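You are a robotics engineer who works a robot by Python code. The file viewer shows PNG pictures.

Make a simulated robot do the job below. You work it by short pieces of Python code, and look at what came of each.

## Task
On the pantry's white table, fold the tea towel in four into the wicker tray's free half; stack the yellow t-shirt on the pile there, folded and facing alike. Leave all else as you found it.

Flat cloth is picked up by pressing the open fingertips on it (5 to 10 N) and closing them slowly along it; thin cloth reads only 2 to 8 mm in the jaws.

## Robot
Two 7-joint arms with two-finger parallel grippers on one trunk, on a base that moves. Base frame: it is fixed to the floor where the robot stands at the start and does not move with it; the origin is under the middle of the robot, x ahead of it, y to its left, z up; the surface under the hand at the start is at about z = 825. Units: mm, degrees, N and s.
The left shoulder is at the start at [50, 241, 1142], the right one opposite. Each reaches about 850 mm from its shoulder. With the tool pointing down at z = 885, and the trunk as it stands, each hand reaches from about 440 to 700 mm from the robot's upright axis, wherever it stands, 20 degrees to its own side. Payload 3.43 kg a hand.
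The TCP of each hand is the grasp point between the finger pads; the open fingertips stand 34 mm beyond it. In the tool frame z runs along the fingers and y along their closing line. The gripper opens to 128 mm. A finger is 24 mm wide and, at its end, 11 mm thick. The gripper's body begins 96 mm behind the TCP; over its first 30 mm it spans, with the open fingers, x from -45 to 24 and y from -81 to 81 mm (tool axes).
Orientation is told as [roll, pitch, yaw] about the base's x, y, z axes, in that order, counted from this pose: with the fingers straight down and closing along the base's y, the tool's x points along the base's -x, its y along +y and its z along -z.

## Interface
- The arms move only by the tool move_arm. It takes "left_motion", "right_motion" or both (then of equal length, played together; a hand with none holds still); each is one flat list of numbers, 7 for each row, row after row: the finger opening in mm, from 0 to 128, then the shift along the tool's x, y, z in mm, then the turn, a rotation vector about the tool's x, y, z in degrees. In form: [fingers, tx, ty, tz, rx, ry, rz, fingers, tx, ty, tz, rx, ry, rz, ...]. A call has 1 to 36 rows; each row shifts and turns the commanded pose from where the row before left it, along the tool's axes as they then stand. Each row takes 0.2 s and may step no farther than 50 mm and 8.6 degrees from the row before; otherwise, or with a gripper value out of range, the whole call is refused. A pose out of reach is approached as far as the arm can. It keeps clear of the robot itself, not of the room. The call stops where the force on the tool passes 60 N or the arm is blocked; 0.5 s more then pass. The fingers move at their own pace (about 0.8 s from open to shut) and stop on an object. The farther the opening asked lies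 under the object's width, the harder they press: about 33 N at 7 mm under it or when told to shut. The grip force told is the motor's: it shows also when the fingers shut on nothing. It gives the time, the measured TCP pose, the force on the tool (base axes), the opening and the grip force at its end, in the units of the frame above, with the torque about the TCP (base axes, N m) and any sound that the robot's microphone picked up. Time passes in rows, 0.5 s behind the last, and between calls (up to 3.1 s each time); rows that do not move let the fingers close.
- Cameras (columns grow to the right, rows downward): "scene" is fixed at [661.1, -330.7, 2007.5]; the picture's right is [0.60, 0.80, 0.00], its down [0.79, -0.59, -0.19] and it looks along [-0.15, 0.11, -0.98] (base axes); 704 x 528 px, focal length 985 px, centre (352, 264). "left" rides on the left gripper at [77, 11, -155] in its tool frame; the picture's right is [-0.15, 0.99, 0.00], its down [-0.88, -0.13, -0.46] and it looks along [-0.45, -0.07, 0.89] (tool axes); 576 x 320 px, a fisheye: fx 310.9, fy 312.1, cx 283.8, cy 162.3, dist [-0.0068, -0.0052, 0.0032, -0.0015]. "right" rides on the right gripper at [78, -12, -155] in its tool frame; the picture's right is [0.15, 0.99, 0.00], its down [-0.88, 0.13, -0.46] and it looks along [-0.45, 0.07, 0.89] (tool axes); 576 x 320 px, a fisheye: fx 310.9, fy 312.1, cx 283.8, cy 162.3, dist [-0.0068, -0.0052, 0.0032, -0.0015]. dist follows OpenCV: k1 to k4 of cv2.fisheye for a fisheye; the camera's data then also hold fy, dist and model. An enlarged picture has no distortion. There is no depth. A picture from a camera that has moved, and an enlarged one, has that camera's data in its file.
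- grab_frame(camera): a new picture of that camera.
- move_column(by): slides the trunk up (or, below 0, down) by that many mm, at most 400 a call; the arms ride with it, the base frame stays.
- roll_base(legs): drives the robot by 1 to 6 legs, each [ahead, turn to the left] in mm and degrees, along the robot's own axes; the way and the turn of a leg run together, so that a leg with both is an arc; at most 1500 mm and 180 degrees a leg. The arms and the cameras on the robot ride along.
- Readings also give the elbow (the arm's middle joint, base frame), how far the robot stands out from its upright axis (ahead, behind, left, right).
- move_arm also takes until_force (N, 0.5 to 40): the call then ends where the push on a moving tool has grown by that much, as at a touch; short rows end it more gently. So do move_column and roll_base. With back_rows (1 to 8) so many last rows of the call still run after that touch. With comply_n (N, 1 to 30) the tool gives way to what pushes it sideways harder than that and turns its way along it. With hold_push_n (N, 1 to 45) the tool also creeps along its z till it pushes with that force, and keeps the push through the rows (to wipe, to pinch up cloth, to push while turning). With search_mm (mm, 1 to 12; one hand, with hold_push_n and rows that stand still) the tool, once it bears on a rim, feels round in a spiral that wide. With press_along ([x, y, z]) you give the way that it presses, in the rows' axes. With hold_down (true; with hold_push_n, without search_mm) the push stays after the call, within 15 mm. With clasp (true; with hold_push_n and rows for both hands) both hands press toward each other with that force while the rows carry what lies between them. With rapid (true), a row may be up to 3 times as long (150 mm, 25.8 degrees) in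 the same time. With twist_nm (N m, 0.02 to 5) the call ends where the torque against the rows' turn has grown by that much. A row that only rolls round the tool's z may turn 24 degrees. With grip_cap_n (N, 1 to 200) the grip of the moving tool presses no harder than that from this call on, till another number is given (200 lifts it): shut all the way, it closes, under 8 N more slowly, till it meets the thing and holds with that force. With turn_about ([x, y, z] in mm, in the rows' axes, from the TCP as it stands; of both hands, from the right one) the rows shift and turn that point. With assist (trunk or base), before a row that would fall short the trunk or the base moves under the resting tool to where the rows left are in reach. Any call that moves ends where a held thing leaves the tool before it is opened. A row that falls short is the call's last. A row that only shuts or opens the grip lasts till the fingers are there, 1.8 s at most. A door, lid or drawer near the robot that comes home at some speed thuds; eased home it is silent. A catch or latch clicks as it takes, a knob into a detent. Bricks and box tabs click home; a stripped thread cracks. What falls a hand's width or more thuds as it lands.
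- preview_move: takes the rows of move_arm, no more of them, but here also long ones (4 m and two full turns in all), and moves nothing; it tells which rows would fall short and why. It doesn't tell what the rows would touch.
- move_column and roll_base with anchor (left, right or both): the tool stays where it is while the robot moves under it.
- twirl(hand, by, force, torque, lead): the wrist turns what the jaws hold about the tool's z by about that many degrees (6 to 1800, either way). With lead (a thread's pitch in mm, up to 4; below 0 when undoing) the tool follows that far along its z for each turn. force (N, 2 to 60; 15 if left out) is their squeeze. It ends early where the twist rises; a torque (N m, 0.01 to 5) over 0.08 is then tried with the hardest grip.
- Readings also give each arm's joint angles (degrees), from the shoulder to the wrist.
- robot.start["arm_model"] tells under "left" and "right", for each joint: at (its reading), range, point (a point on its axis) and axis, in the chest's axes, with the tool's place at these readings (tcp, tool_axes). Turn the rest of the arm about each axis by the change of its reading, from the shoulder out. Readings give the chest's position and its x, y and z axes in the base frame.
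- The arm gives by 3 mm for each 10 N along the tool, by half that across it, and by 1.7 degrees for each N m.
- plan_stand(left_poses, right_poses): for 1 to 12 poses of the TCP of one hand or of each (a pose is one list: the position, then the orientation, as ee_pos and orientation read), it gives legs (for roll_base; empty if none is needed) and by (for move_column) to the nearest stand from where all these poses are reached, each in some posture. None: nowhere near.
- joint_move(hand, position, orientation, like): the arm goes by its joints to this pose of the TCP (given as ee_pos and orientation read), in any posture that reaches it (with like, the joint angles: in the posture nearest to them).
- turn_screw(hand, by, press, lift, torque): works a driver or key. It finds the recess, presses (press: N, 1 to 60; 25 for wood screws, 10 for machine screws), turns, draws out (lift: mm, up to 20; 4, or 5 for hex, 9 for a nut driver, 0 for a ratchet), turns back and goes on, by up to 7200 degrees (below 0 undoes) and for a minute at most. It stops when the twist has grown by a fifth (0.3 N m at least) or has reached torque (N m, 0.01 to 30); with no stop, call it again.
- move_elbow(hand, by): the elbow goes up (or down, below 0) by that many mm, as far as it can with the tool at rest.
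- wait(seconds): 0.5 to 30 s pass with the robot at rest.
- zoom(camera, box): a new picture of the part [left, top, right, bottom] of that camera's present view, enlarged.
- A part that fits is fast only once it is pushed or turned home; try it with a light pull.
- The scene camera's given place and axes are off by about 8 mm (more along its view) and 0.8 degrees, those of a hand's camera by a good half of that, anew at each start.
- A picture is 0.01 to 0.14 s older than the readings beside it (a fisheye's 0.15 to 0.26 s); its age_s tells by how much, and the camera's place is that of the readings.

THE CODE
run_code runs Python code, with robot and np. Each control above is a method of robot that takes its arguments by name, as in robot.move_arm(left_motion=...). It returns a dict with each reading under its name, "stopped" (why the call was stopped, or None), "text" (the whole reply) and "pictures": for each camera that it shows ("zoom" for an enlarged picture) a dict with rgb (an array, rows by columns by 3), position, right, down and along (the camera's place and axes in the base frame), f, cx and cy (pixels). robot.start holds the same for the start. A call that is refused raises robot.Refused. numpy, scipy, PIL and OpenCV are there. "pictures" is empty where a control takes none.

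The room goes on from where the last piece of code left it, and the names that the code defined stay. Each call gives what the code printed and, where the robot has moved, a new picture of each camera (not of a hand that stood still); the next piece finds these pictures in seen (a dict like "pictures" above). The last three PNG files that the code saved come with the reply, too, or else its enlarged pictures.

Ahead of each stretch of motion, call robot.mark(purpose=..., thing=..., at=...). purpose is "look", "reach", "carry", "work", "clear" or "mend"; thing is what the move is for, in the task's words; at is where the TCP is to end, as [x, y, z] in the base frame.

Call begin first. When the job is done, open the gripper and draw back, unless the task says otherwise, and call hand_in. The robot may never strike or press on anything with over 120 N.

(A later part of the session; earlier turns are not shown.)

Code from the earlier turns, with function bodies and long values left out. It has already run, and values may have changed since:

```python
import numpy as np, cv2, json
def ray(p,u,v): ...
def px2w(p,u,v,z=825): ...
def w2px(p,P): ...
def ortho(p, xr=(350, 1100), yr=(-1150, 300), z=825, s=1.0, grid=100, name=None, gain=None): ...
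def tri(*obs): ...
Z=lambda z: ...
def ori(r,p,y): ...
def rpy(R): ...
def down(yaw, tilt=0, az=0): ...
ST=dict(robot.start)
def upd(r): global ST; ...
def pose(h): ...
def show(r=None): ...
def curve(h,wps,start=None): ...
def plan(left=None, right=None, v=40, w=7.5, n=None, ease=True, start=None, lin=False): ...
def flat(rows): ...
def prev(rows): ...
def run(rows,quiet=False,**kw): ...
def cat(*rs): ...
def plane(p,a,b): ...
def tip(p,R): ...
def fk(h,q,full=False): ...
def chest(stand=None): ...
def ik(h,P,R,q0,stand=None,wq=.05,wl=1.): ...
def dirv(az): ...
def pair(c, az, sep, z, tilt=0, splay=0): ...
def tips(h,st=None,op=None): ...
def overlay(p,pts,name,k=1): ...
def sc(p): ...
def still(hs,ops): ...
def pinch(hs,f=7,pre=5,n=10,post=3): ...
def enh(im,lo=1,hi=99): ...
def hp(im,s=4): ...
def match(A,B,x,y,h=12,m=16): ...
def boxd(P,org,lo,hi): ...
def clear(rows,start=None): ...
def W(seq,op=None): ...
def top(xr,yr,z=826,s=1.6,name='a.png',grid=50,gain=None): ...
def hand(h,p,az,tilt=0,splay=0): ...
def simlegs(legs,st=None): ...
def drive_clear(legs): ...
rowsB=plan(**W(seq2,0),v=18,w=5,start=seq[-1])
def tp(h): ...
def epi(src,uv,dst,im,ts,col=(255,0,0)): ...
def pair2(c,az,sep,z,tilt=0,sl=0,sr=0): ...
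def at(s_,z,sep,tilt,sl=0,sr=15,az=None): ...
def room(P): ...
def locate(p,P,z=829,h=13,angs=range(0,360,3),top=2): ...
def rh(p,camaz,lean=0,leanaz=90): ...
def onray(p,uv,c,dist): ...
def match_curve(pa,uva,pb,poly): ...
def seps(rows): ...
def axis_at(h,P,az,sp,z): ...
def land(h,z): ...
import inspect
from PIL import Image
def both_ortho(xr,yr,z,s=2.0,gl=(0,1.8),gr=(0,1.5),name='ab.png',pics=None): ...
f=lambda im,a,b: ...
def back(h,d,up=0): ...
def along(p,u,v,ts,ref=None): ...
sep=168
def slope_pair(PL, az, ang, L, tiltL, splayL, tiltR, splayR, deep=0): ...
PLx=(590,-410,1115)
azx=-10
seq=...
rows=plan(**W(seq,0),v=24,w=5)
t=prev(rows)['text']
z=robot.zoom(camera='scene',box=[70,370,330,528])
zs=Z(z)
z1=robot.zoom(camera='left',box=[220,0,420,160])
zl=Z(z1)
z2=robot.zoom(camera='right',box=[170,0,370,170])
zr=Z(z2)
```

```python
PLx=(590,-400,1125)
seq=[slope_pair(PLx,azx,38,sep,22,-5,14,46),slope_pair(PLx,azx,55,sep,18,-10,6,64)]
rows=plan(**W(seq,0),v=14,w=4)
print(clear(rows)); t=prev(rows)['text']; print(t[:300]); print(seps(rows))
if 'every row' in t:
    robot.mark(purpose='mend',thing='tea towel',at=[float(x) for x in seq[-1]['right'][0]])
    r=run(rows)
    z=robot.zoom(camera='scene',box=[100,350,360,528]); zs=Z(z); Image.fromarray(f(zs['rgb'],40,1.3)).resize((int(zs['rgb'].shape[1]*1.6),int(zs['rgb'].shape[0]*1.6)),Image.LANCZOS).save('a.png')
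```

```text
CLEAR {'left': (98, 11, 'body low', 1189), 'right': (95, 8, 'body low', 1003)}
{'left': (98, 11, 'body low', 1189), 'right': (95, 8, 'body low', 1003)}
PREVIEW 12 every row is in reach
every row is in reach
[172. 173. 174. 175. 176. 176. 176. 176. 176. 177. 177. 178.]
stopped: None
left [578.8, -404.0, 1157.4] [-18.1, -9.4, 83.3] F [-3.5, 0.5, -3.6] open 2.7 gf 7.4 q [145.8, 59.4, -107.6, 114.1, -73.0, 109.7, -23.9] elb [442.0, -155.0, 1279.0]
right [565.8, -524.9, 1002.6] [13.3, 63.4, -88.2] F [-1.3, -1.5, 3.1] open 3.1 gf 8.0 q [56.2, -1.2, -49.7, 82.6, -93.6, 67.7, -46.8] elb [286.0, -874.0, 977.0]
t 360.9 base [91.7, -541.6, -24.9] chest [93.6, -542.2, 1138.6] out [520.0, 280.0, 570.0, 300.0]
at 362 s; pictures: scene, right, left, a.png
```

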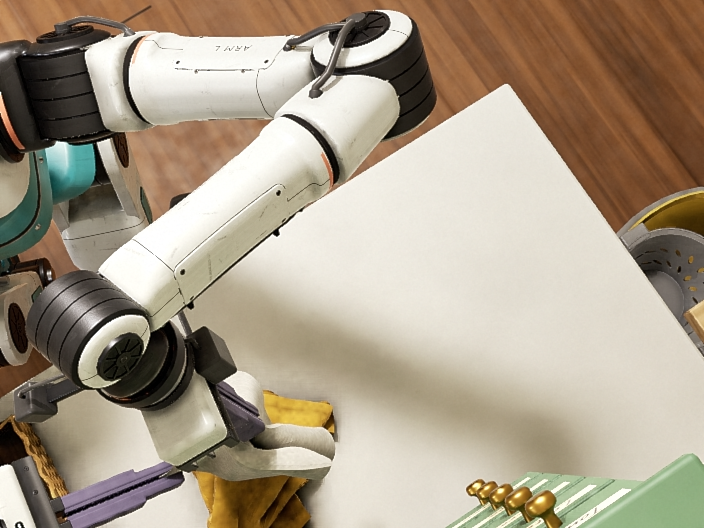

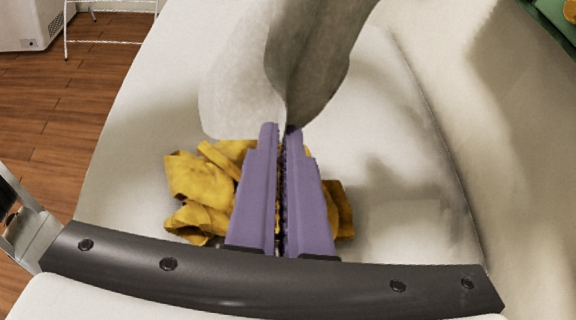

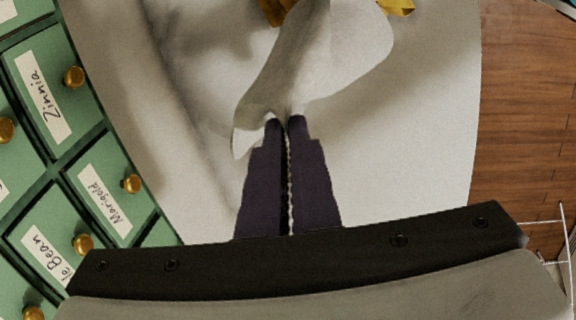

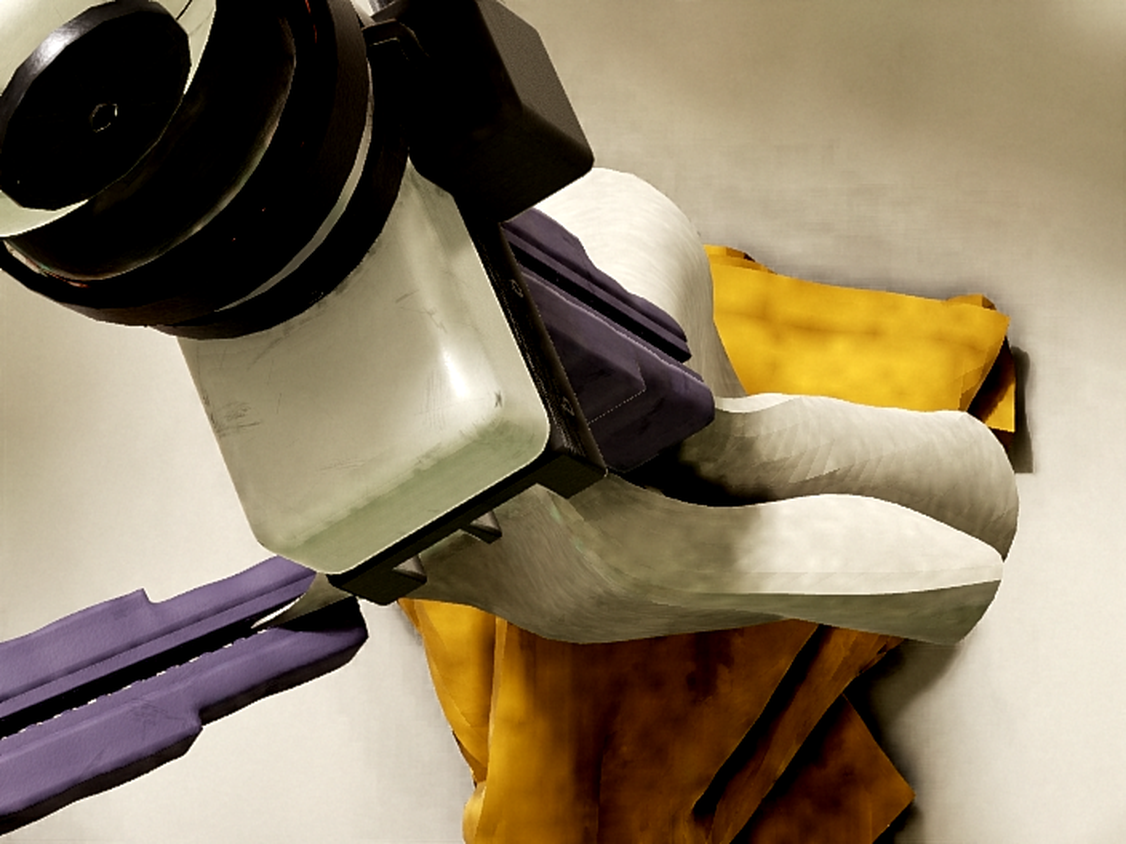

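```python
z1=robot.zoom(camera='left',box=[215,0,415,175]); zl=Z(z1)
z2=robot.zoom(camera='right',box=[185,0,395,180]); zr=Z(z2)
Image.fromarray(np.hstack([f(zl['rgb'],40,1.6),f(zr['rgb'],30,1.4)])).resize((1536,768),Image.LANCZOS).save('c.png')
print(tp('left'),tp('right'),seen['right']['position'])
```

```text
[ 589.90668246 -399.99014766 1125.51641976] [ 572.68851758 -495.08306516  987.78451073] [ 522.5 -624.7 1138.8]
at 362 s; pictures: c.png
```

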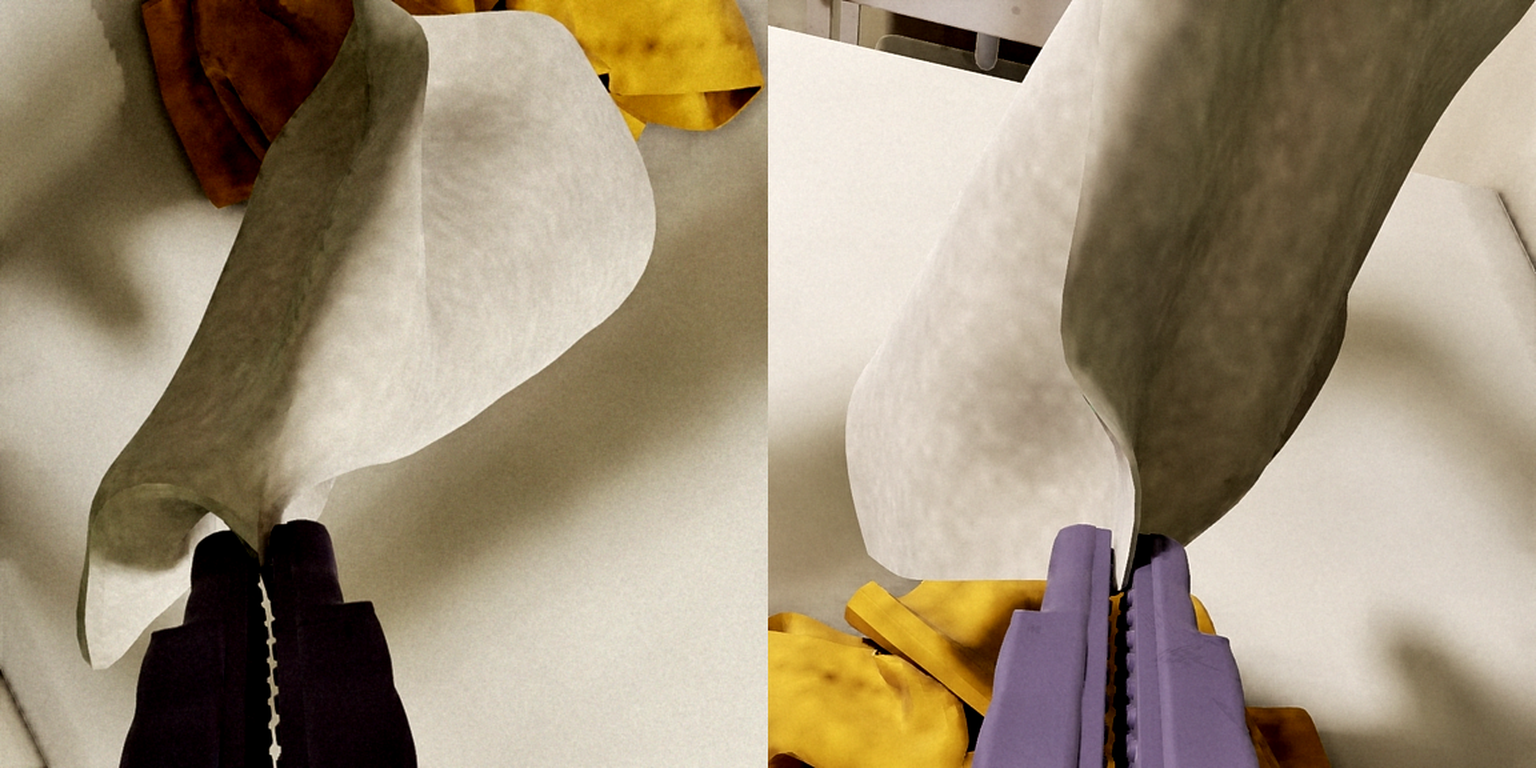

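```python
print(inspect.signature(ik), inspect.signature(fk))
try: print(ik('left',*pose('left'),ST['left_joint angles'] if 'left_joint angles' in ST else None,(91.7,-541.6,-24.9)))
except Exception as e: print('ERR',e)
print(list(ST.keys()))
zp=top((330,560),(-400,110),825,2.2,'t.png')
def ufold(x0,y0,az,sep,pts,sl=8,sr=-5):
    d=dirv(az); return [pair2((x0+d[0]*s,y0+d[1]*s),az,sep,z,t,sl,sr) for s,z,t in pts]
UP=[(-25,1165,10),(100,1050,25),(190,975,35),(110,925,42),(22,841,42)]
sq=ufold(502,-215,86,262,UP)
def aslist(w): return [float(v) for v in w[0]]+[float(v) for v in ori(w[1])]
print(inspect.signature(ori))
```

```text
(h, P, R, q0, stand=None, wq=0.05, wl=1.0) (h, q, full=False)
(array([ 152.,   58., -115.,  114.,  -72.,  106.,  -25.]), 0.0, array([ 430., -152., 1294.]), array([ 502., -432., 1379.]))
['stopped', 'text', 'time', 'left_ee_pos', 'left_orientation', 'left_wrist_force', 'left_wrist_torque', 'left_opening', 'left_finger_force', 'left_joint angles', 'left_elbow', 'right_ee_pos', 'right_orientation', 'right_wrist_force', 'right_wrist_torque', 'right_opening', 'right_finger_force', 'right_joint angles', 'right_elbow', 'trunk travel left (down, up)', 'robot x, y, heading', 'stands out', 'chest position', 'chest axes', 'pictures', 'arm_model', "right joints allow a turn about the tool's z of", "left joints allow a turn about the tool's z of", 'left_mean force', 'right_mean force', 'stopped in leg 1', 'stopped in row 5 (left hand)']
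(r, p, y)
at 362 s; pictures: t.png
```

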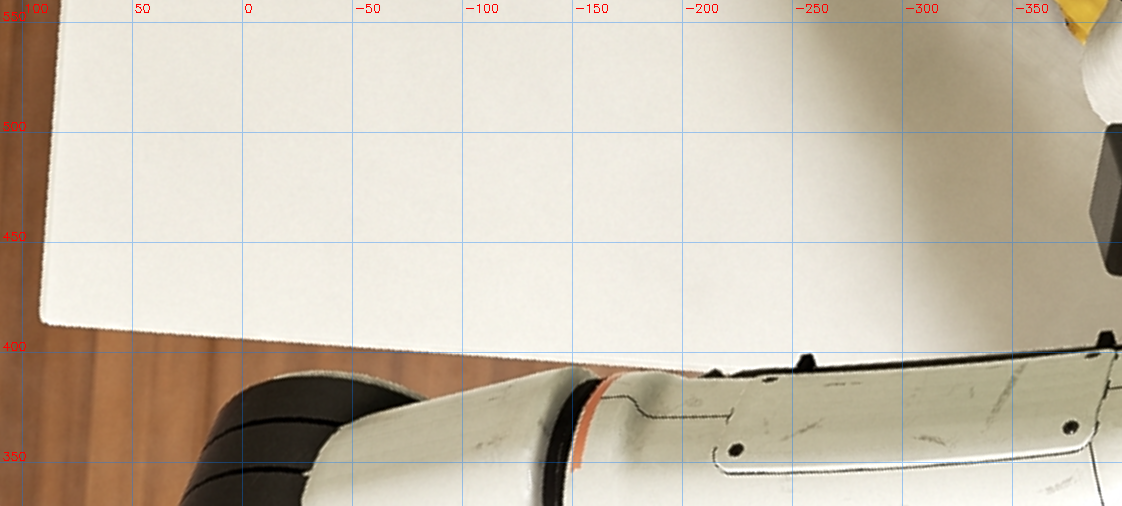

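```python
from scipy.spatial.transform import Rotation as Rot
R0_=Rot.from_matrix(np.diag([-1.,1,-1]))
def rpy(Rr): return (Rr*R0_.inv()).as_euler('xyz',degrees=True)
def aslist(w): return [round(float(v),1) for v in w[0]]+[round(float(v),1) for v in rpy(w[1])]
print(aslist(pose('left')))
am=robot.start['arm_model']
print({h:[j['range'] for j in am[h]['joints']] if 'joints' in am[h] else list(am[h].keys()) for h in ('left','right')})
ps=robot.plan_stand(left_poses=[aslist(w['left']) for w in sq],right_poses=[aslist(w['right']) for w in sq]); print(ps['text'][:600])
q0={'left':np.array([124.4,44.5,-99,120,-78.7,71.7,-30.7]),'right':np.array([130.9,28.1,-98,124.1,-79.9,80.8,18.2])}
def test(seq,stand,q0=q0,verbose=True):
    worst=0
    for h in ('left','right'):
        q=q0[h]
        for w in seq:
            if h not in w: continue
            q,e,el,wr=ik(h,w[h][0],w[h][1],q,stand); worst=max(worst,e)
            if verbose: print(h,q,round(e,1),'elb',el,'wr',wr,'wr-axis',round(np.hypot(wr[0]-stand[0],wr[1]-stand[1])))
    return worst
for st in [(30,-420,50),(60,-480,60),(0,-330,40)]:
    print(st); test(sq,st)
```

```text
[578.8, -404.0, 1157.4, -18.1, -9.4, 83.3]
{'left': ['at', 'range', 'point', 'axis', 'slides', 'tcp', 'tool_axes'], 'right': ['at', 'range', 'point', 'axis', 'slides', 'tcp', 'tool_axes']}
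legs: [[0.0, -90.0], [-75.0, 0.0], [0.0, 150.0]]
by: 0.0
(30, -420, 50)
left [141. -13. -93.  65. -52.  95.  24.] 0.2 elb [  67. -138. 1371.] wr [ 329. -274. 1428.] wr-axis 333
left [ 133.   -7. -107.   84.  -70.   81.   28.] 0.0 elb [  66.  -87. 1345.] wr [ 333. -216. 1292.] wr-axis 365
left [ 125.   -6. -119.   88.  -86.   74.   32.] 0.0 elb [  80.  -63. 1311.] wr [ 336. -167. 1194.] wr-axis 397
left [ 118.  -18. -115.   92.  -97.   85.   50.] 0.1 elb [ 130.  -98. 1268.] wr [ 329. -272. 1124.] wr-axis 334
left [  77.  -23. -100.   86. -133.  113.   48.] 0.8 elb [ 157. -110. 1075.] wr [ 322. -359. 1040.] wr-axis 298
right [ 133.   47. -104.   71.  -71.  105. -101.] 0.2 elb [ 519. -547. 1290.] wr [ 604. -294. 1430.] wr-axis 588
right [ 117.   48. -104.   80.  -76.   74.  -94.] 0.0 elb [ 542. -524. 1239.] wr [ 608. -236. 1294.] wr-axis 607
right [ 105.   42. -105.   75.  -81.   53.  -92.] 0.0 elb [ 547. -480. 1199.] wr [ 612. -187. 1195.] wr-axis 627
right [ 101.   62. -108.   97.  -91.   40.  -87.] 0.1 elb [ 553. -585. 1167.] wr [ 604. -292. 1125.] wr-axis 588
right [  94.   76. -114.  106.  -98.   29.  -91.] 0.0 elb [ 534. -656. 1140.] wr [ 598. -380. 1041.] wr-axis 569
(60, -480, 60)
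left [139. -12. -92.  65. -53.  94.  14.] 0.2 elb [  48. -187. 1366.] wr [ 329. -274. 1428.] wr-axis 339
left [ 130.   -7. -106.   81.  -73.   78.   17.] 0.0 elb [  45. -140. 1334.] wr [ 333. -216. 1292.] wr-axis 380
left [ 121.   -7. -117.   82.  -90.   70.   21.] 0.0 elb [  57. -114. 1293.] wr [ 336. -167. 1194.] wr-axis 417
left [ 116.  -16. -114.   91. -103.   80.   42.] 0.1 elb [  99. -136. 1261.] wr [ 329. -272. 1124.] wr-axis 340
left [  90.  -23. -109.   90. -123.   99.   49.] 0.2 elb [ 135. -145. 1135.] wr [ 323. -359. 1040.] wr-axis 289
right [ 138.   53. -107.   78.  -72.  107.  -91.] 0.2 elb [ 569. -556. 1286.] wr [ 604. -294. 1430.] wr-axis 575
right [ 122.   54. -108.   86.  -79.   75.  -85.] 0.0 elb [ 587. -531. 1239.] wr [ 608. -236. 1294.] wr-axis 600
right [ 109.   49. -109.   81.  -86.   53.  -82.] 0.0 elb [ 589. -487. 1206.] wr [ 612. -187. 1195.] wr-axis 625
right [ 106.   69. -112.  104. -101.   41.  -73.] 0.1 elb [ 602. -590. 1169.] wr [ 604. -292. 1125.] wr-axis 576
right [  98.   83. -118.  114. -115.   31.  -71.] 0.1 elb [ 586. -664. 1140.] wr [ 598. -380. 1041.] wr-axis 547
(0, -330, 40)
left [143. -19. -94.  58. -49.  97.  33.] 0.2 elb [  95.  -95. 1369.] wr [ 328. -274. 1428.] wr-axis 333
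left [ 135.  -11. -107.   82.  -66.   85.   39.] 0.0 elb [ 100.  -35. 1349.] wr [ 333. -216. 1292.] wr-axis 352
left [ 127.   -9. -117.   90.  -82.   80.   44.] 0.0 elb [ 115.   -4. 1317.] wr [ 336. -167. 1194.] wr-axis 373
left [ 116.  -23. -112.   86.  -91.   93.   57.] 0.1 elb [ 166.  -56. 1256.] wr [ 329. -272. 1124.] wr-axis 334
left [  73.  -23.  -96.   85. -134.  115.   54.] 27.2 elb [ 176.  -50. 1059.] wr [ 300. -323. 1051.] wr-axis 300
right [ 130.   44. -102.   65.  -71.  105. -113.] 0.3 elb [ 464. -520. 1290.] wr [ 604. -294. 1430.] wr-axis 605
right [ 115.   46. -101.   76.  -73.   75. -105.] 0.0 elb [ 489. -505. 1234.] wr [ 608. -236. 1294.] wr-axis 615
right [ 102.   40. -101.   73.  -76.   55. -104.] 0.0 elb [ 499. -466. 1192.] wr [ 612. -187. 1195.] wr-axis 628
right [  97.   60. -103.   92.  -80.   42. -106.] 0.0 elb [ 491. -569. 1158.] wr [ 604. -292. 1125.] wr-axis 605
right [  88.   73. -106.   98.  -77.   32. -118.] 0.0 elb [ 465. -633. 1133.] wr [ 598. -380. 1041.] wr-axis 600
at 362 s; pictures: scene
```

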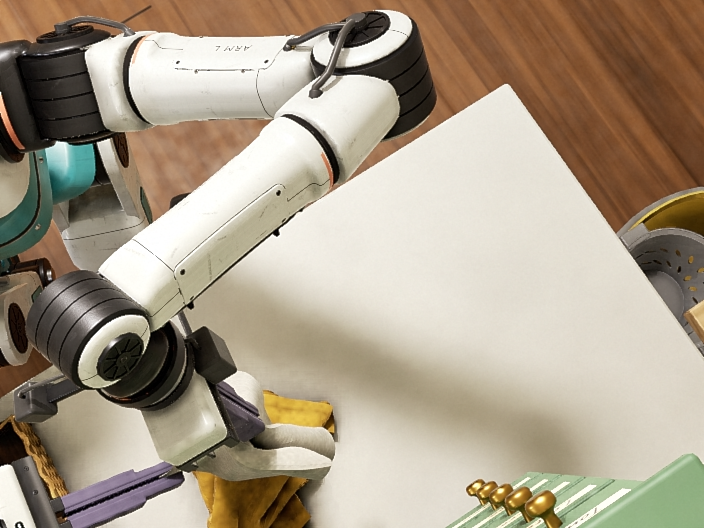

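```python
RG={h:np.array(am[h]['range'],float) for h in ('left','right')}; print(RG)
def score(seq,stand,q0=q0):
    m=1e9; E=0; ex=0; wd=1e9
    for h in ('left','right'):
        q=q0[h]
        for w in seq:
            if h not in w: continue
            q,e,el,wr=ik(h,w[h][0],w[h][1],q,stand); E=max(E,e)
            m=min(m,np.min(np.minimum(q-RG[h][:,0],RG[h][:,1]-q))); ex=max(ex,el[0]); wd=min(wd,np.hypot(wr[0]-stand[0],wr[1]-stand[1]))
    return round(E,1),round(m),round(ex),round(wd)
sq=ufold(505,-175,86,262,UP,sl=0,sr=0)
import itertools,time
t0=time.time()
for st in itertools.product((0,50),(-520,-450),(45,58,70)):
    print(st,score(sq,st))
print(time.time()-t0)
```

```text
{'left': array([[ -66.,  170.],
       [ -23.,  147.],
       [-147.,  147.],
       [   2.,  144.],
       [-164.,  164.],
       [-115.,  115.],
       [-172.,  172.]]), 'right': array([[ -66.,  170.],
       [ -23.,  147.],
       [-147.,  147.],
       [   2.,  144.],
       [-164.,  164.],
       [-115.,  115.],
       [-172.,  172.]])}
(0, -520, 45) (36.0, 6, 512, 413)
(0, -520, 58) (20.7, 0, 541, 407)
(0, -520, 70) (53.7, 0, 554, 366)
(0, -450, 45) (3.2, 0, 514, 384)
(0, -450, 58) (25.6, 0, 541, 356)
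(0, -450, 70) (62.0, 0, 549, 317)
(50, -520, 45) (15.9, 6, 564, 369)
(50, -520, 58) (0.4, 2, 591, 369)
(50, -520, 70) (25.5, 0, 604, 352)
(50, -450, 45) (0.4, 4, 564, 337)
(50, -450, 58) (1.8, 0, 591, 336)
(50, -450, 70) (36.6, 0, 597, 299)
3.0988969802856445
at 362 s; pictures: none, as the robot has not moved
```

```python
UP=[(-25,1165,8),(100,1050,20),(190,975,30),(110,925,38),(22,841,40)]
res=[]
t0=time.time()
for sl,sr in [(5,-15),(15,-30),(30,-40)]:
    sq=ufold(505,-175,86,262,UP,sl=sl,sr=sr)
    for st in itertools.product((-140,-70,0),(-480,-380,-280),(25,37,50)):
        s_=score(sq,st)
        if s_[0]<2: res.append((s_[1],sl,sr,st,s_))
res.sort(reverse=True)
for x in res[:14]: print(x)
print(time.time()-t0)
```

```text
(11, 15, -30, (0, -380, 25), (0.3, 11, 457, 303))
(10, 30, -40, (0, -480, 50), (0.2, 10, 519, 303))
(10, 30, -40, (-70, -480, 50), (0.2, 10, 453, 359))
(9, 30, -40, (0, -380, 25), (0.2, 9, 457, 250))
(8, 15, -30, (0, -480, 50), (0.2, 8, 527, 342))
(7, 30, -40, (-70, -380, 37), (0.2, 7, 426, 316))
(5, 30, -40, (0, -380, 37), (0.2, 5, 495, 250))
(4, 15, -30, (0, -380, 37), (0.2, 4, 493, 303))
(3, 5, -15, (0, -480, 50), (0.3, 3, 527, 378))
(2, 30, -40, (-70, -280, 25), (0.2, 2, 386, 301))
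(2, 15, -30, (-70, -480, 50), (1.2, 2, 457, 403))
(1, 30, -40, (0, -280, 25), (0.2, 1, 455, 231))
(1, 15, -30, (-70, -380, 37), (0.3, 1, 423, 371))
(1, 5, -15, (0, -380, 37), (0.3, 1, 494, 346))
24.454793214797974
at 362 s; pictures: none, as the robot has not moved
```

```python
UP=[(-25,1165,8),(100,1050,20),(190,975,30),(110,925,38),(22,841,42)]
sq=ufold(366,-110,-4,262,UP,sl=8,sr=8)
eg=[{'right':hand('right',(385,-235,828),25,62,10)}]
for st in [(-60,-100,-4),(-90,-100,-4),(-130,-100,-4)]:
    print(st,score(sq,st),score(eg,st))
legs=[[0,-41],[-480,0],[0,62]]
print(drive_clear(legs))
```

```text
(-60, -100, -4) (0.2, 4, 257, 307) (0.7, 0, 2, 375)
(-90, -100, -4) (0.2, 10, 237, 333) (0.7, 0, 7, 396)
(-130, -100, -4) (0.1, 16, 212, 368) (0.6, 0, 10, 426)
drive ends [-104.3 -103.4   -3.9] clear 45
44.640494220520964
at 362 s; pictures: none, as the robot has not moved
```

```python
st=(-110,-100,-4)
qr=q0['right']
for w in sq: qr,e,el,wr=ik('right',*w['right'],qr,st)
print(qr)
for az,tl,sp in [(-4,55,10),(-4,65,10),(-4,65,30),(-4,80,30),(10,55,10),(25,62,10),(25,45,10),(-4,55,30)]:
    w=hand('right',(385,-235,828),az,tl,sp); print(az,tl,sp,ik('right',*w,qr,st))
```

```text
[  89.   41. -112.  128. -149.   69.   11.]
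-4 55 10 (array([ 111.,   13., -147.,  128., -164.,   69.,   56.]), 12.0, array([ 209., -425., 1233.]), array([ 169., -251.,  991.]))
-4 65 10 (array([ 105.,    6., -147.,  126., -164.,   84.,   60.]), 26.9, array([ 224., -387., 1204.]), array([ 148., -227.,  961.]))
-4 65 30 (array([  -1.,   39.,  -30.,  124., -164.,   32.,  -58.]), 0.5, array([ -76., -533.,  895.]), array([ 165., -355.,  927.]))
-4 80 30 (array([ -12.,   30.,  -23.,  117., -164.,   12.,  -79.]), 0.3, array([-124., -487.,  870.]), array([ 146., -354.,  869.]))
10 55 10 (array([  13.,   38.,  -37.,  128., -164.,   59.,  -54.]), 2.9, array([ -20., -530.,  899.]), array([ 181., -322.,  982.]))
25 62 10 (array([  34.,   60.,  -66.,  122., -164.,   27.,  -40.]), 0.5, array([   9., -609., 1004.]), array([ 193., -377.,  953.]))
25 45 10 (array([  97.,   52., -124.,  121., -146.,   28.,  -19.]), 0.1, array([ 109., -592., 1155.]), array([ 234., -357., 1016.]))
-4 55 30 (array([  27.,   55.,  -56.,  125., -164.,   38.,  -29.]), 0.7, array([   2., -595.,  976.]), array([ 185., -357.,  963.]))
at 362 s; pictures: none, as the robot has not moved
```

```python
st=(-110,-100,-4)
for dz in (0,100,200):
  for az,tl,sp in [(25,55,10),(35,60,10),(45,65,10),(45,75,10),(20,70,25),(30,75,20)]:
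    w=hand('right',(385,-235,828+dz),az,tl,sp); print(dz,az,tl,sp,ik('right',*w,qr,st))
```

```text
0 25 55 10 (array([  70.,   60., -101.,  123., -164.,   29.,  -22.]), 0.2, array([  64., -614., 1081.]), array([ 208., -369.,  981.]))
0 35 60 10 (array([  69.,   63., -102.,  116., -158.,   11.,  -36.]), 0.2, array([  51., -621., 1082.]), array([ 223., -405.,  961.]))
0 45 65 10 (array([  79.,   61., -115.,  107., -155.,   -9.,  -42.]), 0.1, array([  66., -617., 1100.]), array([ 248., -438.,  941.]))
0 45 75 10 (array([  57.,   62.,  -96.,  103., -152.,  -18.,  -55.]), 0.2, array([  41., -617., 1052.]), array([ 237., -450.,  897.]))
0 20 70 25 (array([  35.,   62.,  -70.,  112., -157.,    1.,  -48.]), 0.3, array([   3., -616., 1014.]), array([ 208., -421.,  912.]))
0 30 75 20 (array([  42.,   62.,  -80.,  107., -152.,  -11.,  -56.]), 0.3, array([  16., -617., 1025.]), array([ 219., -438.,  894.]))
100 25 55 10 (array([ 103.,   62., -119.,  131., -145.,   30.,  -22.]), 0.1, array([  65., -619., 1170.]), array([ 207., -369., 1080.]))
100 35 60 10 (array([ 109.,   63., -130.,  125., -148.,   11.,  -27.]), 0.2, array([  54., -623., 1181.]), array([ 223., -405., 1061.]))
100 45 65 10 (array([  56.,   68.,  -70.,  117.,  -78.,   23., -117.]), 0.8, array([  19., -631., 1072.]), array([ 247., -438., 1041.]))
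100 45 75 10 (array([  82.,   69., -110.,  115., -154.,  -12.,  -41.]), 0.1, array([  32., -634., 1117.]), array([ 236., -450.,  997.]))
100 20 70 25 (array([  65.,   71.,  -89.,  124., -158.,    7.,  -32.]), 0.3, array([  14., -637., 1090.]), array([ 208., -421., 1012.]))
100 30 75 20 (array([  65.,   70.,  -91.,  119., -154.,   -4.,  -42.]), 0.2, array([  14., -636., 1088.]), array([ 219., -437.,  994.]))
200 25 55 10 (array([ 107.,   65., -101.,  131., -113.,   41.,  -43.]), 0.2, array([  49., -625., 1183.]), array([ 207., -369., 1180.]))
200 35 60 10 (array([ 99.,  69., -96., 127., -99.,  30., -69.]), 0.4, array([  30., -635., 1160.]), array([ 223., -405., 1161.]))
200 45 65 10 (array([  73.,   70.,  -71.,  121.,  -75.,   32., -105.]), 0.5, array([  23., -637., 1112.]), array([ 247., -438., 1141.]))
200 45 75 10 (array([  47.,   69.,  -49.,  122.,  -72.,   25., -119.]), 0.7, array([   2., -635., 1066.]), array([ 236., -449., 1097.]))
200 20 70 25 (array([ 118.,   70., -128.,  130., -148.,    7.,  -22.]), 0.3, array([  14., -638., 1187.]), array([ 208., -421., 1111.]))
200 30 75 20 (array([ 73.,  74., -82., 126., -85.,  11., -99.]), 1.4, array([ 1.000e+00, -6.440e+02,  1.115e+03]), array([ 218., -436., 1094.]))
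at 362 s; pictures: none, as the robot has not moved
```

```python
legs=[[0,-41],[-485,0],[0,62]]
print(drive_clear(legs))
robot.mark(purpose='mend',thing='tea towel',at=[300,200,1157])
r=robot.roll_base(legs=legs); upd(r); print(r['stopped']); show()
```

```text
drive ends [-106.3  -98.9   -3.9] clear 45
44.640494220520964
None
left [289.7, 211.4, 1156.8] [-17.8, -9.7, 105.3] F [-2.8, -0.4, -1.7] open 2.7 gf 6.9 q [145.4, 59.2, -107.5, 113.8, -73.1, 109.9, -24.0] elb [70.0, 391.0, 1279.0]
right [322.7, 94.8, 1001.9] [13.8, 63.6, -65.6] F [-0.1, -1.9, 2.0] open 3.1 gf 8.2 q [56.0, -1.1, -49.7, 82.6, -93.5, 67.4, -47.2] elb [194.0, -334.0, 976.0]
t 369.2 base [-109.9, -101.6, -2.8] chest [-108.8, -98.8, 1138.6] out [520.0, 280.0, 560.0, 300.0]
at 370 s; pictures: scene, right, left
```

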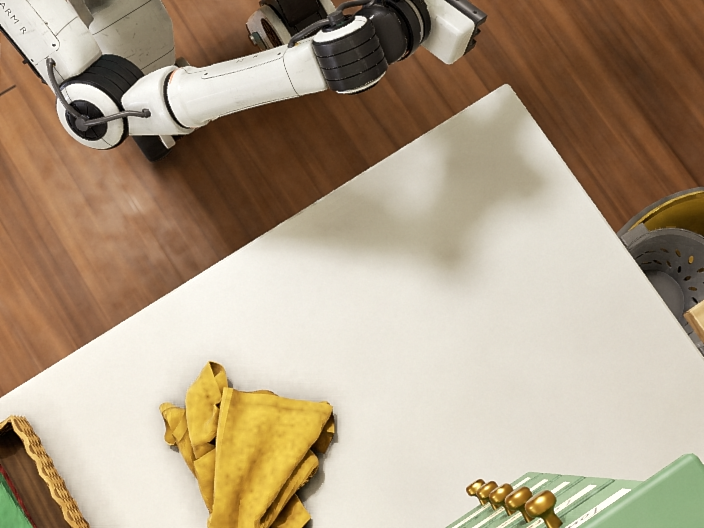

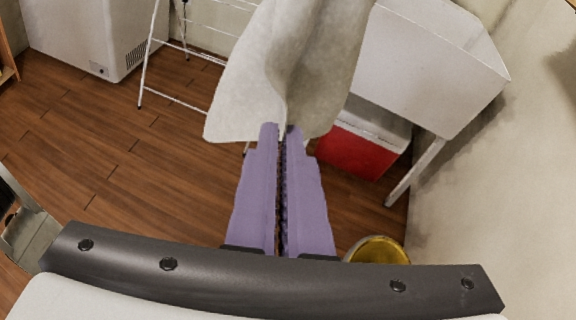

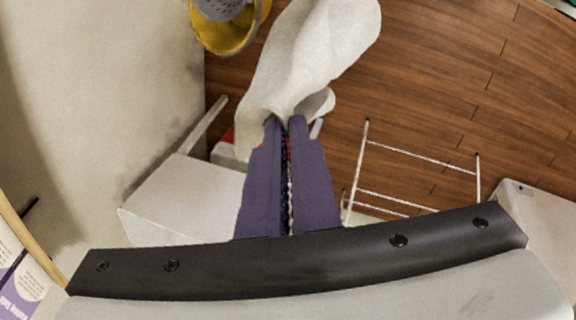

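```python
w=rh((480,-110,1235),-45,35,20); print(w[0], w[1].as_matrix().round(2))
def tool(p,zdir,xdir):
    z=np.array(zdir,float); z/=np.linalg.norm(z); x=np.array(xdir,float); x-=z*(x@z); x/=np.linalg.norm(x); y=np.cross(z,x)
    return (np.array(p,float)-34*z, Rot.from_matrix(np.c_[x,y,z]))
def horiz(p,az,dip=0,roll=0):
    # fingers point along azimuth az, dipping by dip, camera on top
    d=dirv(az)*np.cos(np.radians(dip)); d[2]=-np.sin(np.radians(dip))
    P,Rr=tool(p,d,[0,0,1]); return (P,Rr*Rot.from_euler('z',roll,degrees=True))
A=slope_pair((505,-20,1150),0,40,160,22,0,15,42)
rows=plan(**W([A],0),v=30,w=6); print(prev(rows)['text'][:200], clear(rows))
st=tuple(ST['robot x, y, heading'])
qL=np.array(ST['left_joint angles']); qR=np.array(ST['right_joint angles'])
qL=ik('left',*A['left'],qL,st); qR=ik('right',*A['right'],qR,st); print(qL,qR)
for ca in (0,-30,-50):
    w=rh((480,-120,1235),ca,30,15); print(ca,ik('right',*w,qR[0],st))
for az in (-30,-50,-70):
    w=horiz((480-110*np.cos(np.radians(az)),-120-110*np.sin(np.radians(az)),1100),az,5); print(az,ik('left',*w,qL[0],st))
```

```text
[ 461.67449148 -116.66993963 1262.85116951] [[ 0.64 -0.55  0.54]
 [-0.73 -0.65  0.2 ]
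 [ 0.24 -0.52 -0.82]]
PREVIEW 13 every row is in reach
CLEAR {'left': (207, 12, 'body low', 1217), 'right': (173, 12, 'body low', 1006)}
every row is in reach {'left': (207, 12, 'body low', 1217), 'right': (173, 12, 'body low', 1006)}
(array([ 126.,   15., -102.,   62.,  -75.,   90.,  -42.]), 0.1, array([ 204.,  188., 1315.]), array([ 404.,  -20., 1400.])) (array([ 78.,  18., -44.,  66., -93.,  86., -58.]), 0.1, array([ 219., -443., 1094.]), array([ 453., -323., 1241.]))
0 (array([ 115.,   -0.,  -59.,   52., -107.,  105.,   48.]), 0.1, array([ 206., -340., 1280.]), array([ 350., -155., 1469.]))
-30 (array([ 114.,   -1.,  -57.,   52., -109.,  105.,   77.]), 0.1, array([ 208., -338., 1277.]), array([ 350., -155., 1469.]))
-50 (array([ 113.,   -1.,  -56.,   52., -111.,  106.,   97.]), 0.2, array([ 209., -336., 1275.]), array([ 350., -155., 1469.]))
-30 (array([  18.,    8.,  -18.,  144., -164.,   72.,    7.]), 14.4, array([ 69., 168., 856.]), array([ 169.,   73., 1123.]))
-50 (array([  44.,   67.,  -42.,  131., -125.,   21.,   24.]), 0.6, array([  70.,  411., 1054.]), array([ 237.,  171., 1124.]))
-70 (array([ 73.,  66., -72., 103., -22.,  33., -75.]), 0.2, array([ 103.,  406., 1105.]), array([ 351.,  236., 1124.]))
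at 371 s; pictures: scene
```

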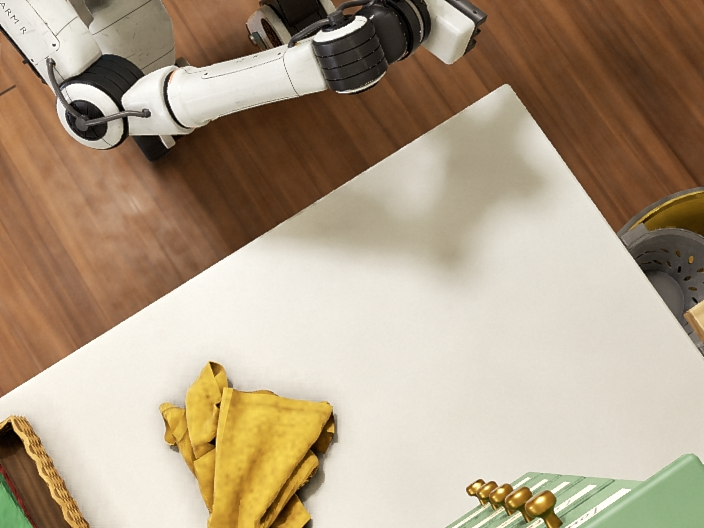

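```python
robot.mark(purpose='mend',thing='tea towel',at=[float(x) for x in A['left'][0]])
rows=plan(**W([A],0),v=30,w=6)
a=np.array(rows['left']).reshape(-1,7); a[-1,0]=60; rows['left']=a if isinstance(rows['left'],np.ndarray) else a.tolist()
Lm=hand('left',(480,45,1180),0,15,30); Le=horiz((440,30,1105),-75,8)
R1=rh((485,-135,1130),45,35,50); R2=rh((482,-130,1200),-12,40,25); R3=rh((480,-125,1235),-68,42,15)
rowsB=plan(left=[(*Lm,70),(*horiz((450,50,1130),-80,35),60),(*Le,50)],right=[(*R1,0),(*R2,0),(*R3,0)],v=30,w=8,start={'left':(*A['left'],60),'right':(*A['right'],0)})
print(len(rows['left']),len(rowsB['left']))
```

```text
Traceback (most recent call last):
  File "code151", line 6, in <module>
    rowsB=plan(left=[(*Lm,70),(*horiz((450,50,1130),-80,35),60),(*Le,50)],right=[(*R1,0),(*R2,0),(*R3,0)],v=30,w=8,start={'left':(*A['left'],60),'right':(*A['right'],0)})
  File "code6", line 31, in plan
    H={h:curve(h,x,(start or {}).get(h)) for h,x in (('left',left),('right',right)) if x}
         ~~~~~^^^^^^^^^^^^^^^^^^^^^^^^^^
  File "code6", line 24, in curve
    p0,r0=start or pose(h)
    ^^^^^
ValueError: too many values to unpack (expected 2)
at 371 s; pictures: none, as the robot has not moved
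```

```python
rowsB=plan(left=[(*Lm,70),(*horiz((450,50,1130),-80,35),60),(*Le,50)],right=[(*R1,0),(*R2,0),(*R3,0)],v=30,w=8,start={'left':A['left'],'right':A['right']})
a=np.array(rowsB['left']).reshape(-1,7); a[:8,0]=70; rowsB['left']=a
print(type(rows['left']),len(rows['left']),len(rowsB['left']), a[:,0])
allr=cat(rows,rowsB); print(len(allr['left'])); 
try: print(prev(allr)['text'][:500])
except Exception as e: print(e)
```

```text
<class 'numpy.ndarray'> 13 22 [70.         70.         70.         70.         70.         70.
 70.         70.         67.34130124 65.92334899 64.50539674 63.0874445
 61.66949225 60.25154001 58.82863478 57.40466143 55.98068808 54.55671472
 53.13274137 51.70876802 50.56958934 50.        ]
35
PREVIEW 35 every row is in reach
every row is in reach
at 371 s; pictures: scene
```

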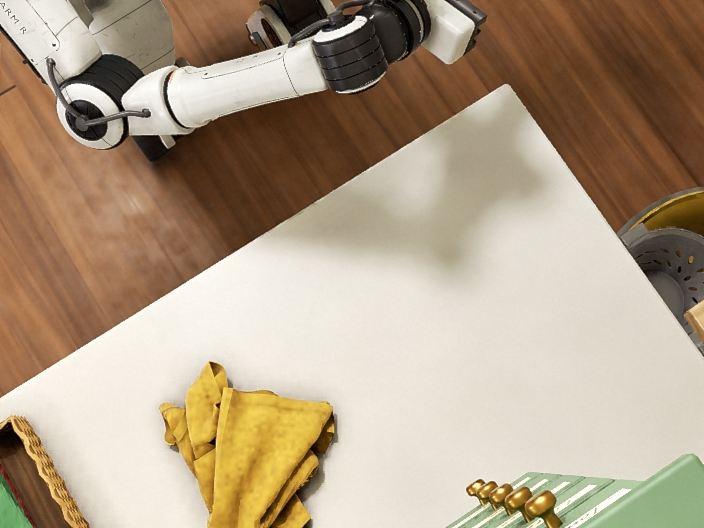

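```python
allr=cat(rows,{'left':np.array([[70,0,0,0,0,0,0.]]),'right':np.zeros((1,7))},rowsB)
r=run(allr)
```

```text
stopped: None
left [431.0, 62.9, 1110.0] [1.0, 82.0, 106.2] F [5.1, 1.5, 0.4] open 50.7 gf 0.1 q [79.7, 68.4, -76.0, 94.7, -18.7, 47.9, -76.0] elb [98.0, 414.0, 1119.0]
right [458.0, -131.0, 1260.4] [-41.6, 4.6, 110.3] F [3.4, -2.0, 1.2] open 3.1 gf 8.4 q [106.4, 7.4, -53.1, 74.4, -117.1, 102.8, 123.9] elb [221.0, -380.0, 1237.0]
t 379.5 base [-110.0, -101.6, -2.7] chest [-108.9, -98.6, 1138.2] out [600.0, 280.0, 580.0, 340.0]
at 380 s; pictures: scene, right, left
```

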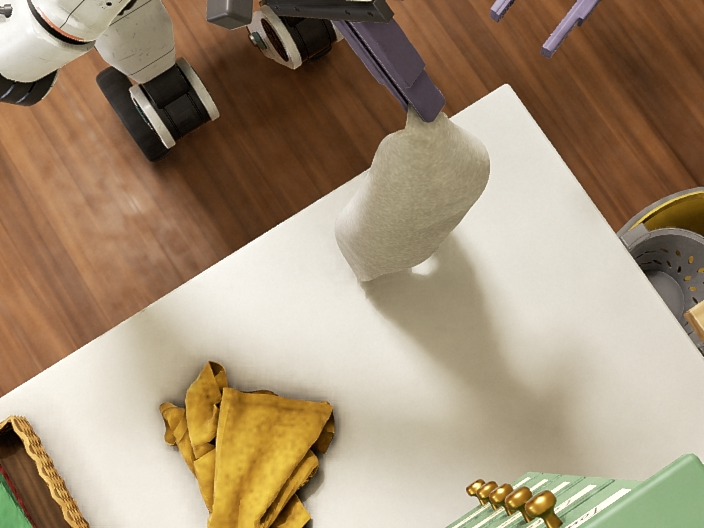

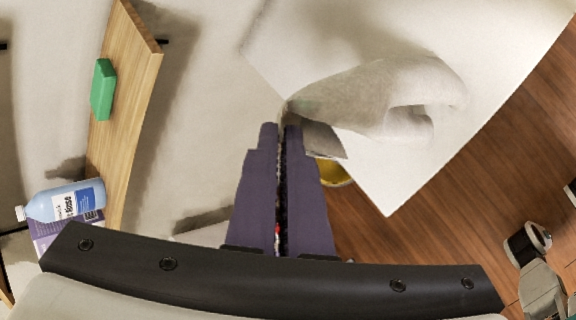

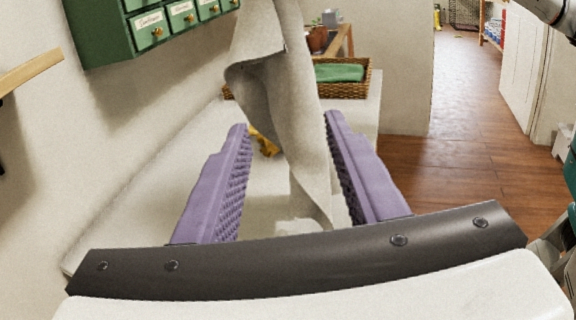

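```python
z1=robot.zoom(camera='left',box=[170,0,400,235]); zl=Z(z1)
z2=robot.zoom(camera='right',box=[270,20,480,190]); zr=Z(z2)
Image.fromarray(np.hstack([f(zl['rgb'],30,1.5),f(zr['rgb'],60,1.6)])).resize((1536,768),Image.LANCZOS).save('c.png')
z=robot.zoom(camera='scene',box=[310,80,530,300]); zs=Z(z); Image.fromarray(f(zs['rgb'],60,1.5)).save('a.png'); print(zs['rgb'].shape)
```

```text
(528, 704, 3)
at 384 s; pictures: c.png, a.png
```

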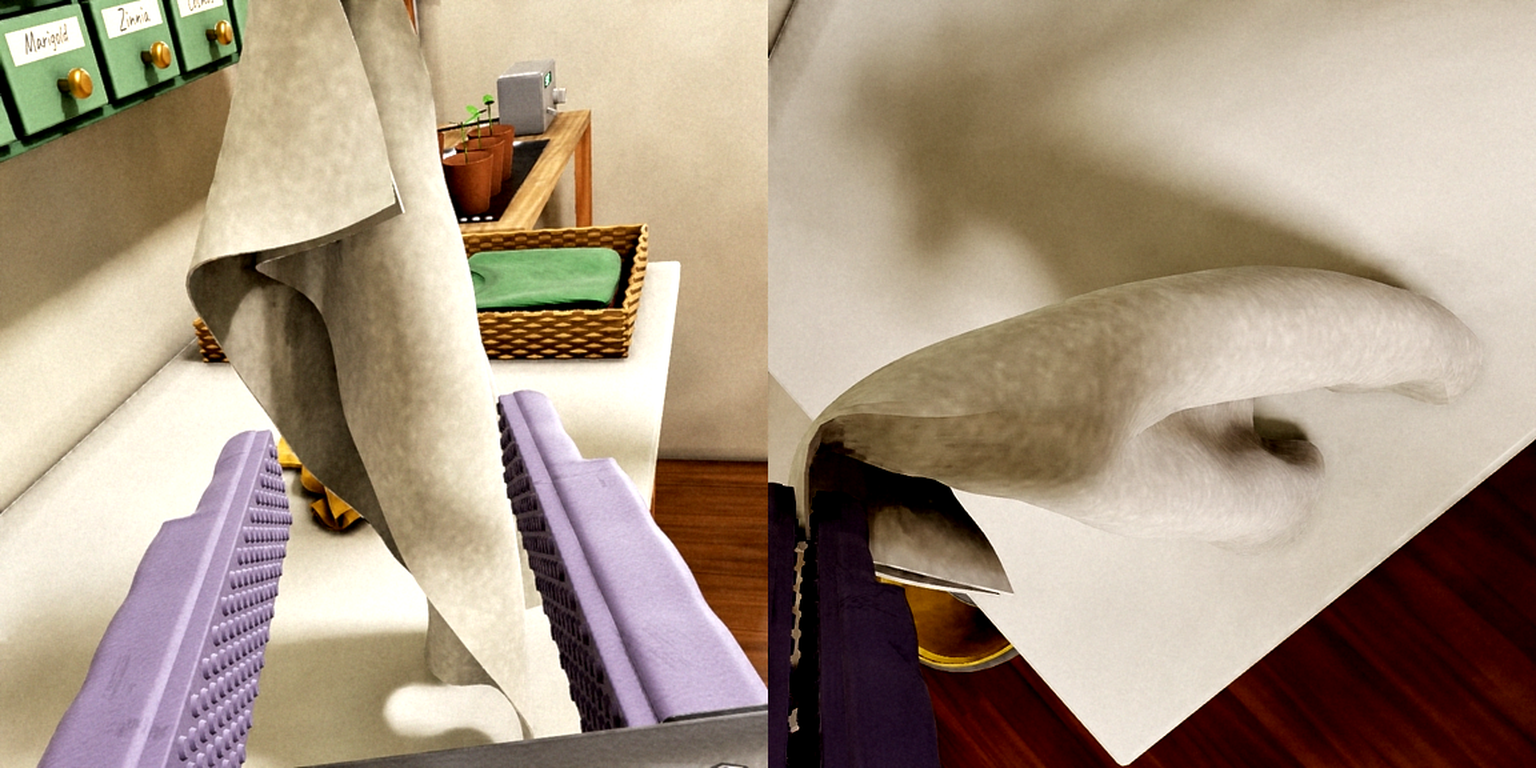

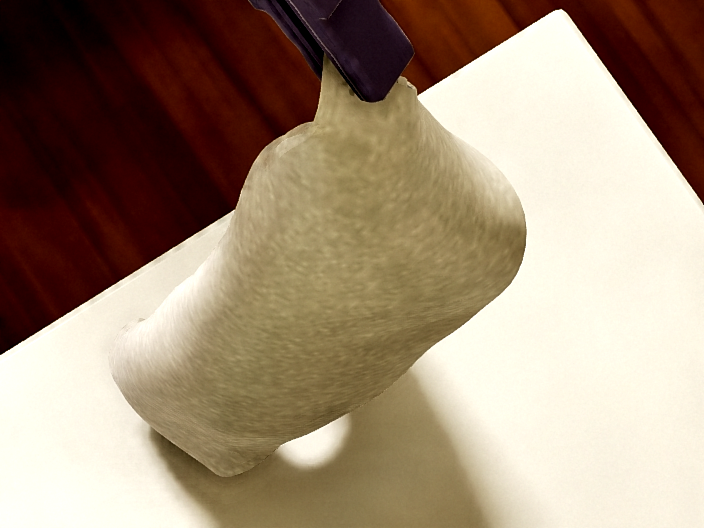

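```python
k=0.75
C1=tri((zl,401*k,208*k),(zr,(1012-768)*k,593*k)); print('corner',C1)
polyTop=[((1012-768)*k,593*k),((875-768)*k,568*k),((800-768)*k,553*k)]
polyLong=[((1012-768)*k,593*k),((985-768)*k,535*k),((950-768)*k,488*k),((915-768)*k,460*k)]
for uv in [(385,150),(368,90),(345,10)]:
    print('top',uv,match_curve(zl,(uv[0]*k,uv[1]*k),zr,polyTop))
for uv in [(350,222),(300,240),(250,252)]:
    print('long',uv,match_curve(zl,(uv[0]*k,uv[1]*k),zr,polyLong))
print(tp('right'),tp('left'))
z1=robot.zoom(camera='left',box=[255,20,315,80]); zz=Z(z1)
z2=robot.zoom(camera='right',box=[295,115,355,175]); zz2=Z(z2)
Image.fromarray(np.hstack([f(zz['rgb'],30,1.5),f(zz2['rgb'],30,1.6)])).save('c.png')
```

```text
corner (array([ 461.9,  -95. , 1129.4]), [1.1, 1.1])
top (385, 150) (array([ 464.7,  -99.1, 1146.5]), 0.0, array([167., 442.]))
top (368, 90) (array([ 468.6, -102.1, 1164. ]), 0.0, array([142., 437.]))
top (345, 10) (array([ 473.4, -106. , 1186.1]), 0.1, array([107., 431.]))
long (350, 222) (array([ 480.4,  -99.2, 1124.7]), 0.0, array([166., 409.]))
long (300, 240) (array([ 500.4, -100.9, 1119.4]), 0.0, array([144., 376.]))
long (250, 252) (array([ 519.7,  -99.8, 1116.7]), 0.0, array([118., 351.]))
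[ 479.87885319 -125.08087088 1235.05676237] [ 439.82213198   30.40713821 1105.26883526]
at 384 s; pictures: c.png
```

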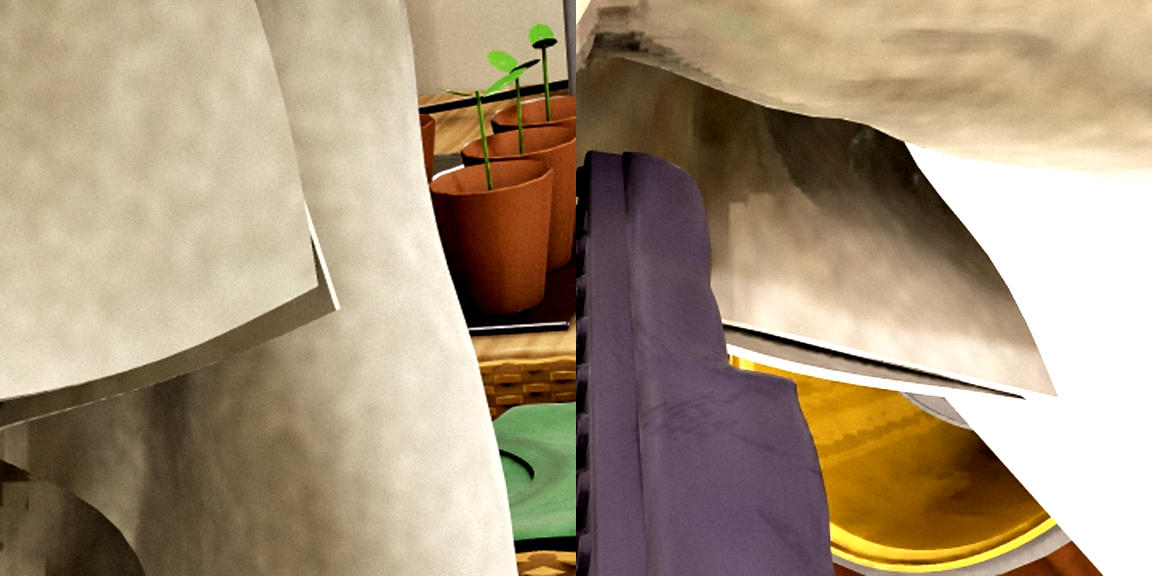

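```python
st=tuple(ST['robot x, y, heading']); qL=np.array(ST['left_joint angles']); qR=np.array(ST['right_joint angles'])
for P in [(486,-100,1138),(520,-80,1138)]:
  for az in (-20,-35,-50):
    d=dirv(az)
    a_=ik('left',*horiz(np.array(P)-60*d,az,0),qL,st); b_=ik('left',*horiz(P,az,0),a_[0],st)
    print(P,az,a_[:2],b_)
for ca,ln,la in [(-95,42,15),(-105,42,10),(-100,42,0)]:
    print(ca,ik('right',*rh((510,-105,1235),ca,ln,la),qR,st))
```

```text
(486, -100, 1138) -20 (array([ 83.,  41., -84., 138.,  -2., -80., -95.]), 0.2) (array([ 84.,  36., -84., 125.,  -1., -71., -95.]), 0.0, array([ 219.,  292., 1114.]), array([ 232.,   -8., 1138.]))
(486, -100, 1138) -35 (array([ 87.,  58., -87., 135.,  -0., -45., -92.]), 0.2) (array([ 87.,  48., -87., 124.,   0., -43., -92.]), 0.0, array([ 183.,  344., 1131.]), array([ 265.,   55., 1138.]))
(486, -100, 1138) -50 (array([ 92.,  66., -93., 124.,  -8., -11., -82.]), 0.2) (array([ 92.,  54., -93., 115.,  -7., -14., -82.]), 0.0, array([ 161.,  366., 1148.]), array([ 312.,  107., 1138.]))
(520, -80, 1138) -20 (array([ 84.,  45., -85., 133.,  -1., -70., -94.]), 0.2) (array([ 85.,  40., -85., 120.,  -1., -63., -94.]), 0.0, array([ 210.,  307., 1120.]), array([ 266.,   12., 1138.]))
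(520, -80, 1138) -35 (array([ 88.,  60., -88., 129.,  -0., -36., -91.]), 0.2) (array([ 88.,  50., -88., 117.,  -0., -35., -91.]), 0.0, array([ 177.,  350., 1135.]), array([ 299.,   75., 1138.]))
(520, -80, 1138) -50 (array([ 90.,  65., -91., 116., -14.,  -4., -76.]), 0.2) (array([ 91.,  54., -92., 107., -13.,  -6., -76.]), 0.0, array([ 163.,  365., 1146.]), array([ 346.,  127., 1138.]))
-95 (array([ 107.,    2.,  -55.,   64., -120.,   98.,  147.]), 0.0, array([ 222., -354., 1245.]), array([ 336., -152., 1436.]))
-105 (array([ 108.,   -0.,  -55.,   63., -123.,  100.,  156.]), 0.1, array([ 221., -342., 1246.]), array([ 332., -136., 1436.]))
-100 (array([ 112.,   -3.,  -61.,   58., -122.,  101.,  151.]), 0.0, array([ 212., -324., 1266.]), array([ 329., -105., 1436.]))
at 384 s; pictures: none, as the robot has not moved
```

```python
G=np.array([486,-100,1138.]); azg=-24
pre=horiz(G-52*dirv(azg),azg,0)
rows=plan(left=[(*horiz((425,-25,1125),-48,4),44),(*pre,40)],v=22,w=7)
t=prev(rows)['text']; print(t[:300])
if 'every row' in t:
    robot.mark(purpose='reach',thing='tea towel',at=[float(x) for x in pre[0]])
    r=run(rows)
```

```text
PREVIEW 9 every row is in reach
every row is in reach
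stopped: None
left [406.6, -65.2, 1137.1] [-105.0, 89.8, 50.6] F [-1.0, 0.3, -4.9] open 42.1 gf 0.1 q [122.7, 37.2, -123.8, 136.8, -0.6, -70.5, -61.8] elb [183.0, 303.0, 1268.0]
right [458.2, -131.0, 1260.3] [-41.7, 4.7, 110.3] F [2.7, -0.1, 0.8] open 3.1 gf 8.6 q [106.3, 7.4, -53.2, 74.6, -117.2, 102.8, 123.9] elb [221.0, -380.0, 1237.0]
t 386.8 base [-110.0, -101.6, -2.7] chest [-108.9, -98.9, 1138.7] out [600.0, 280.0, 490.0, 340.0]
at 387 s; pictures: scene, left
```

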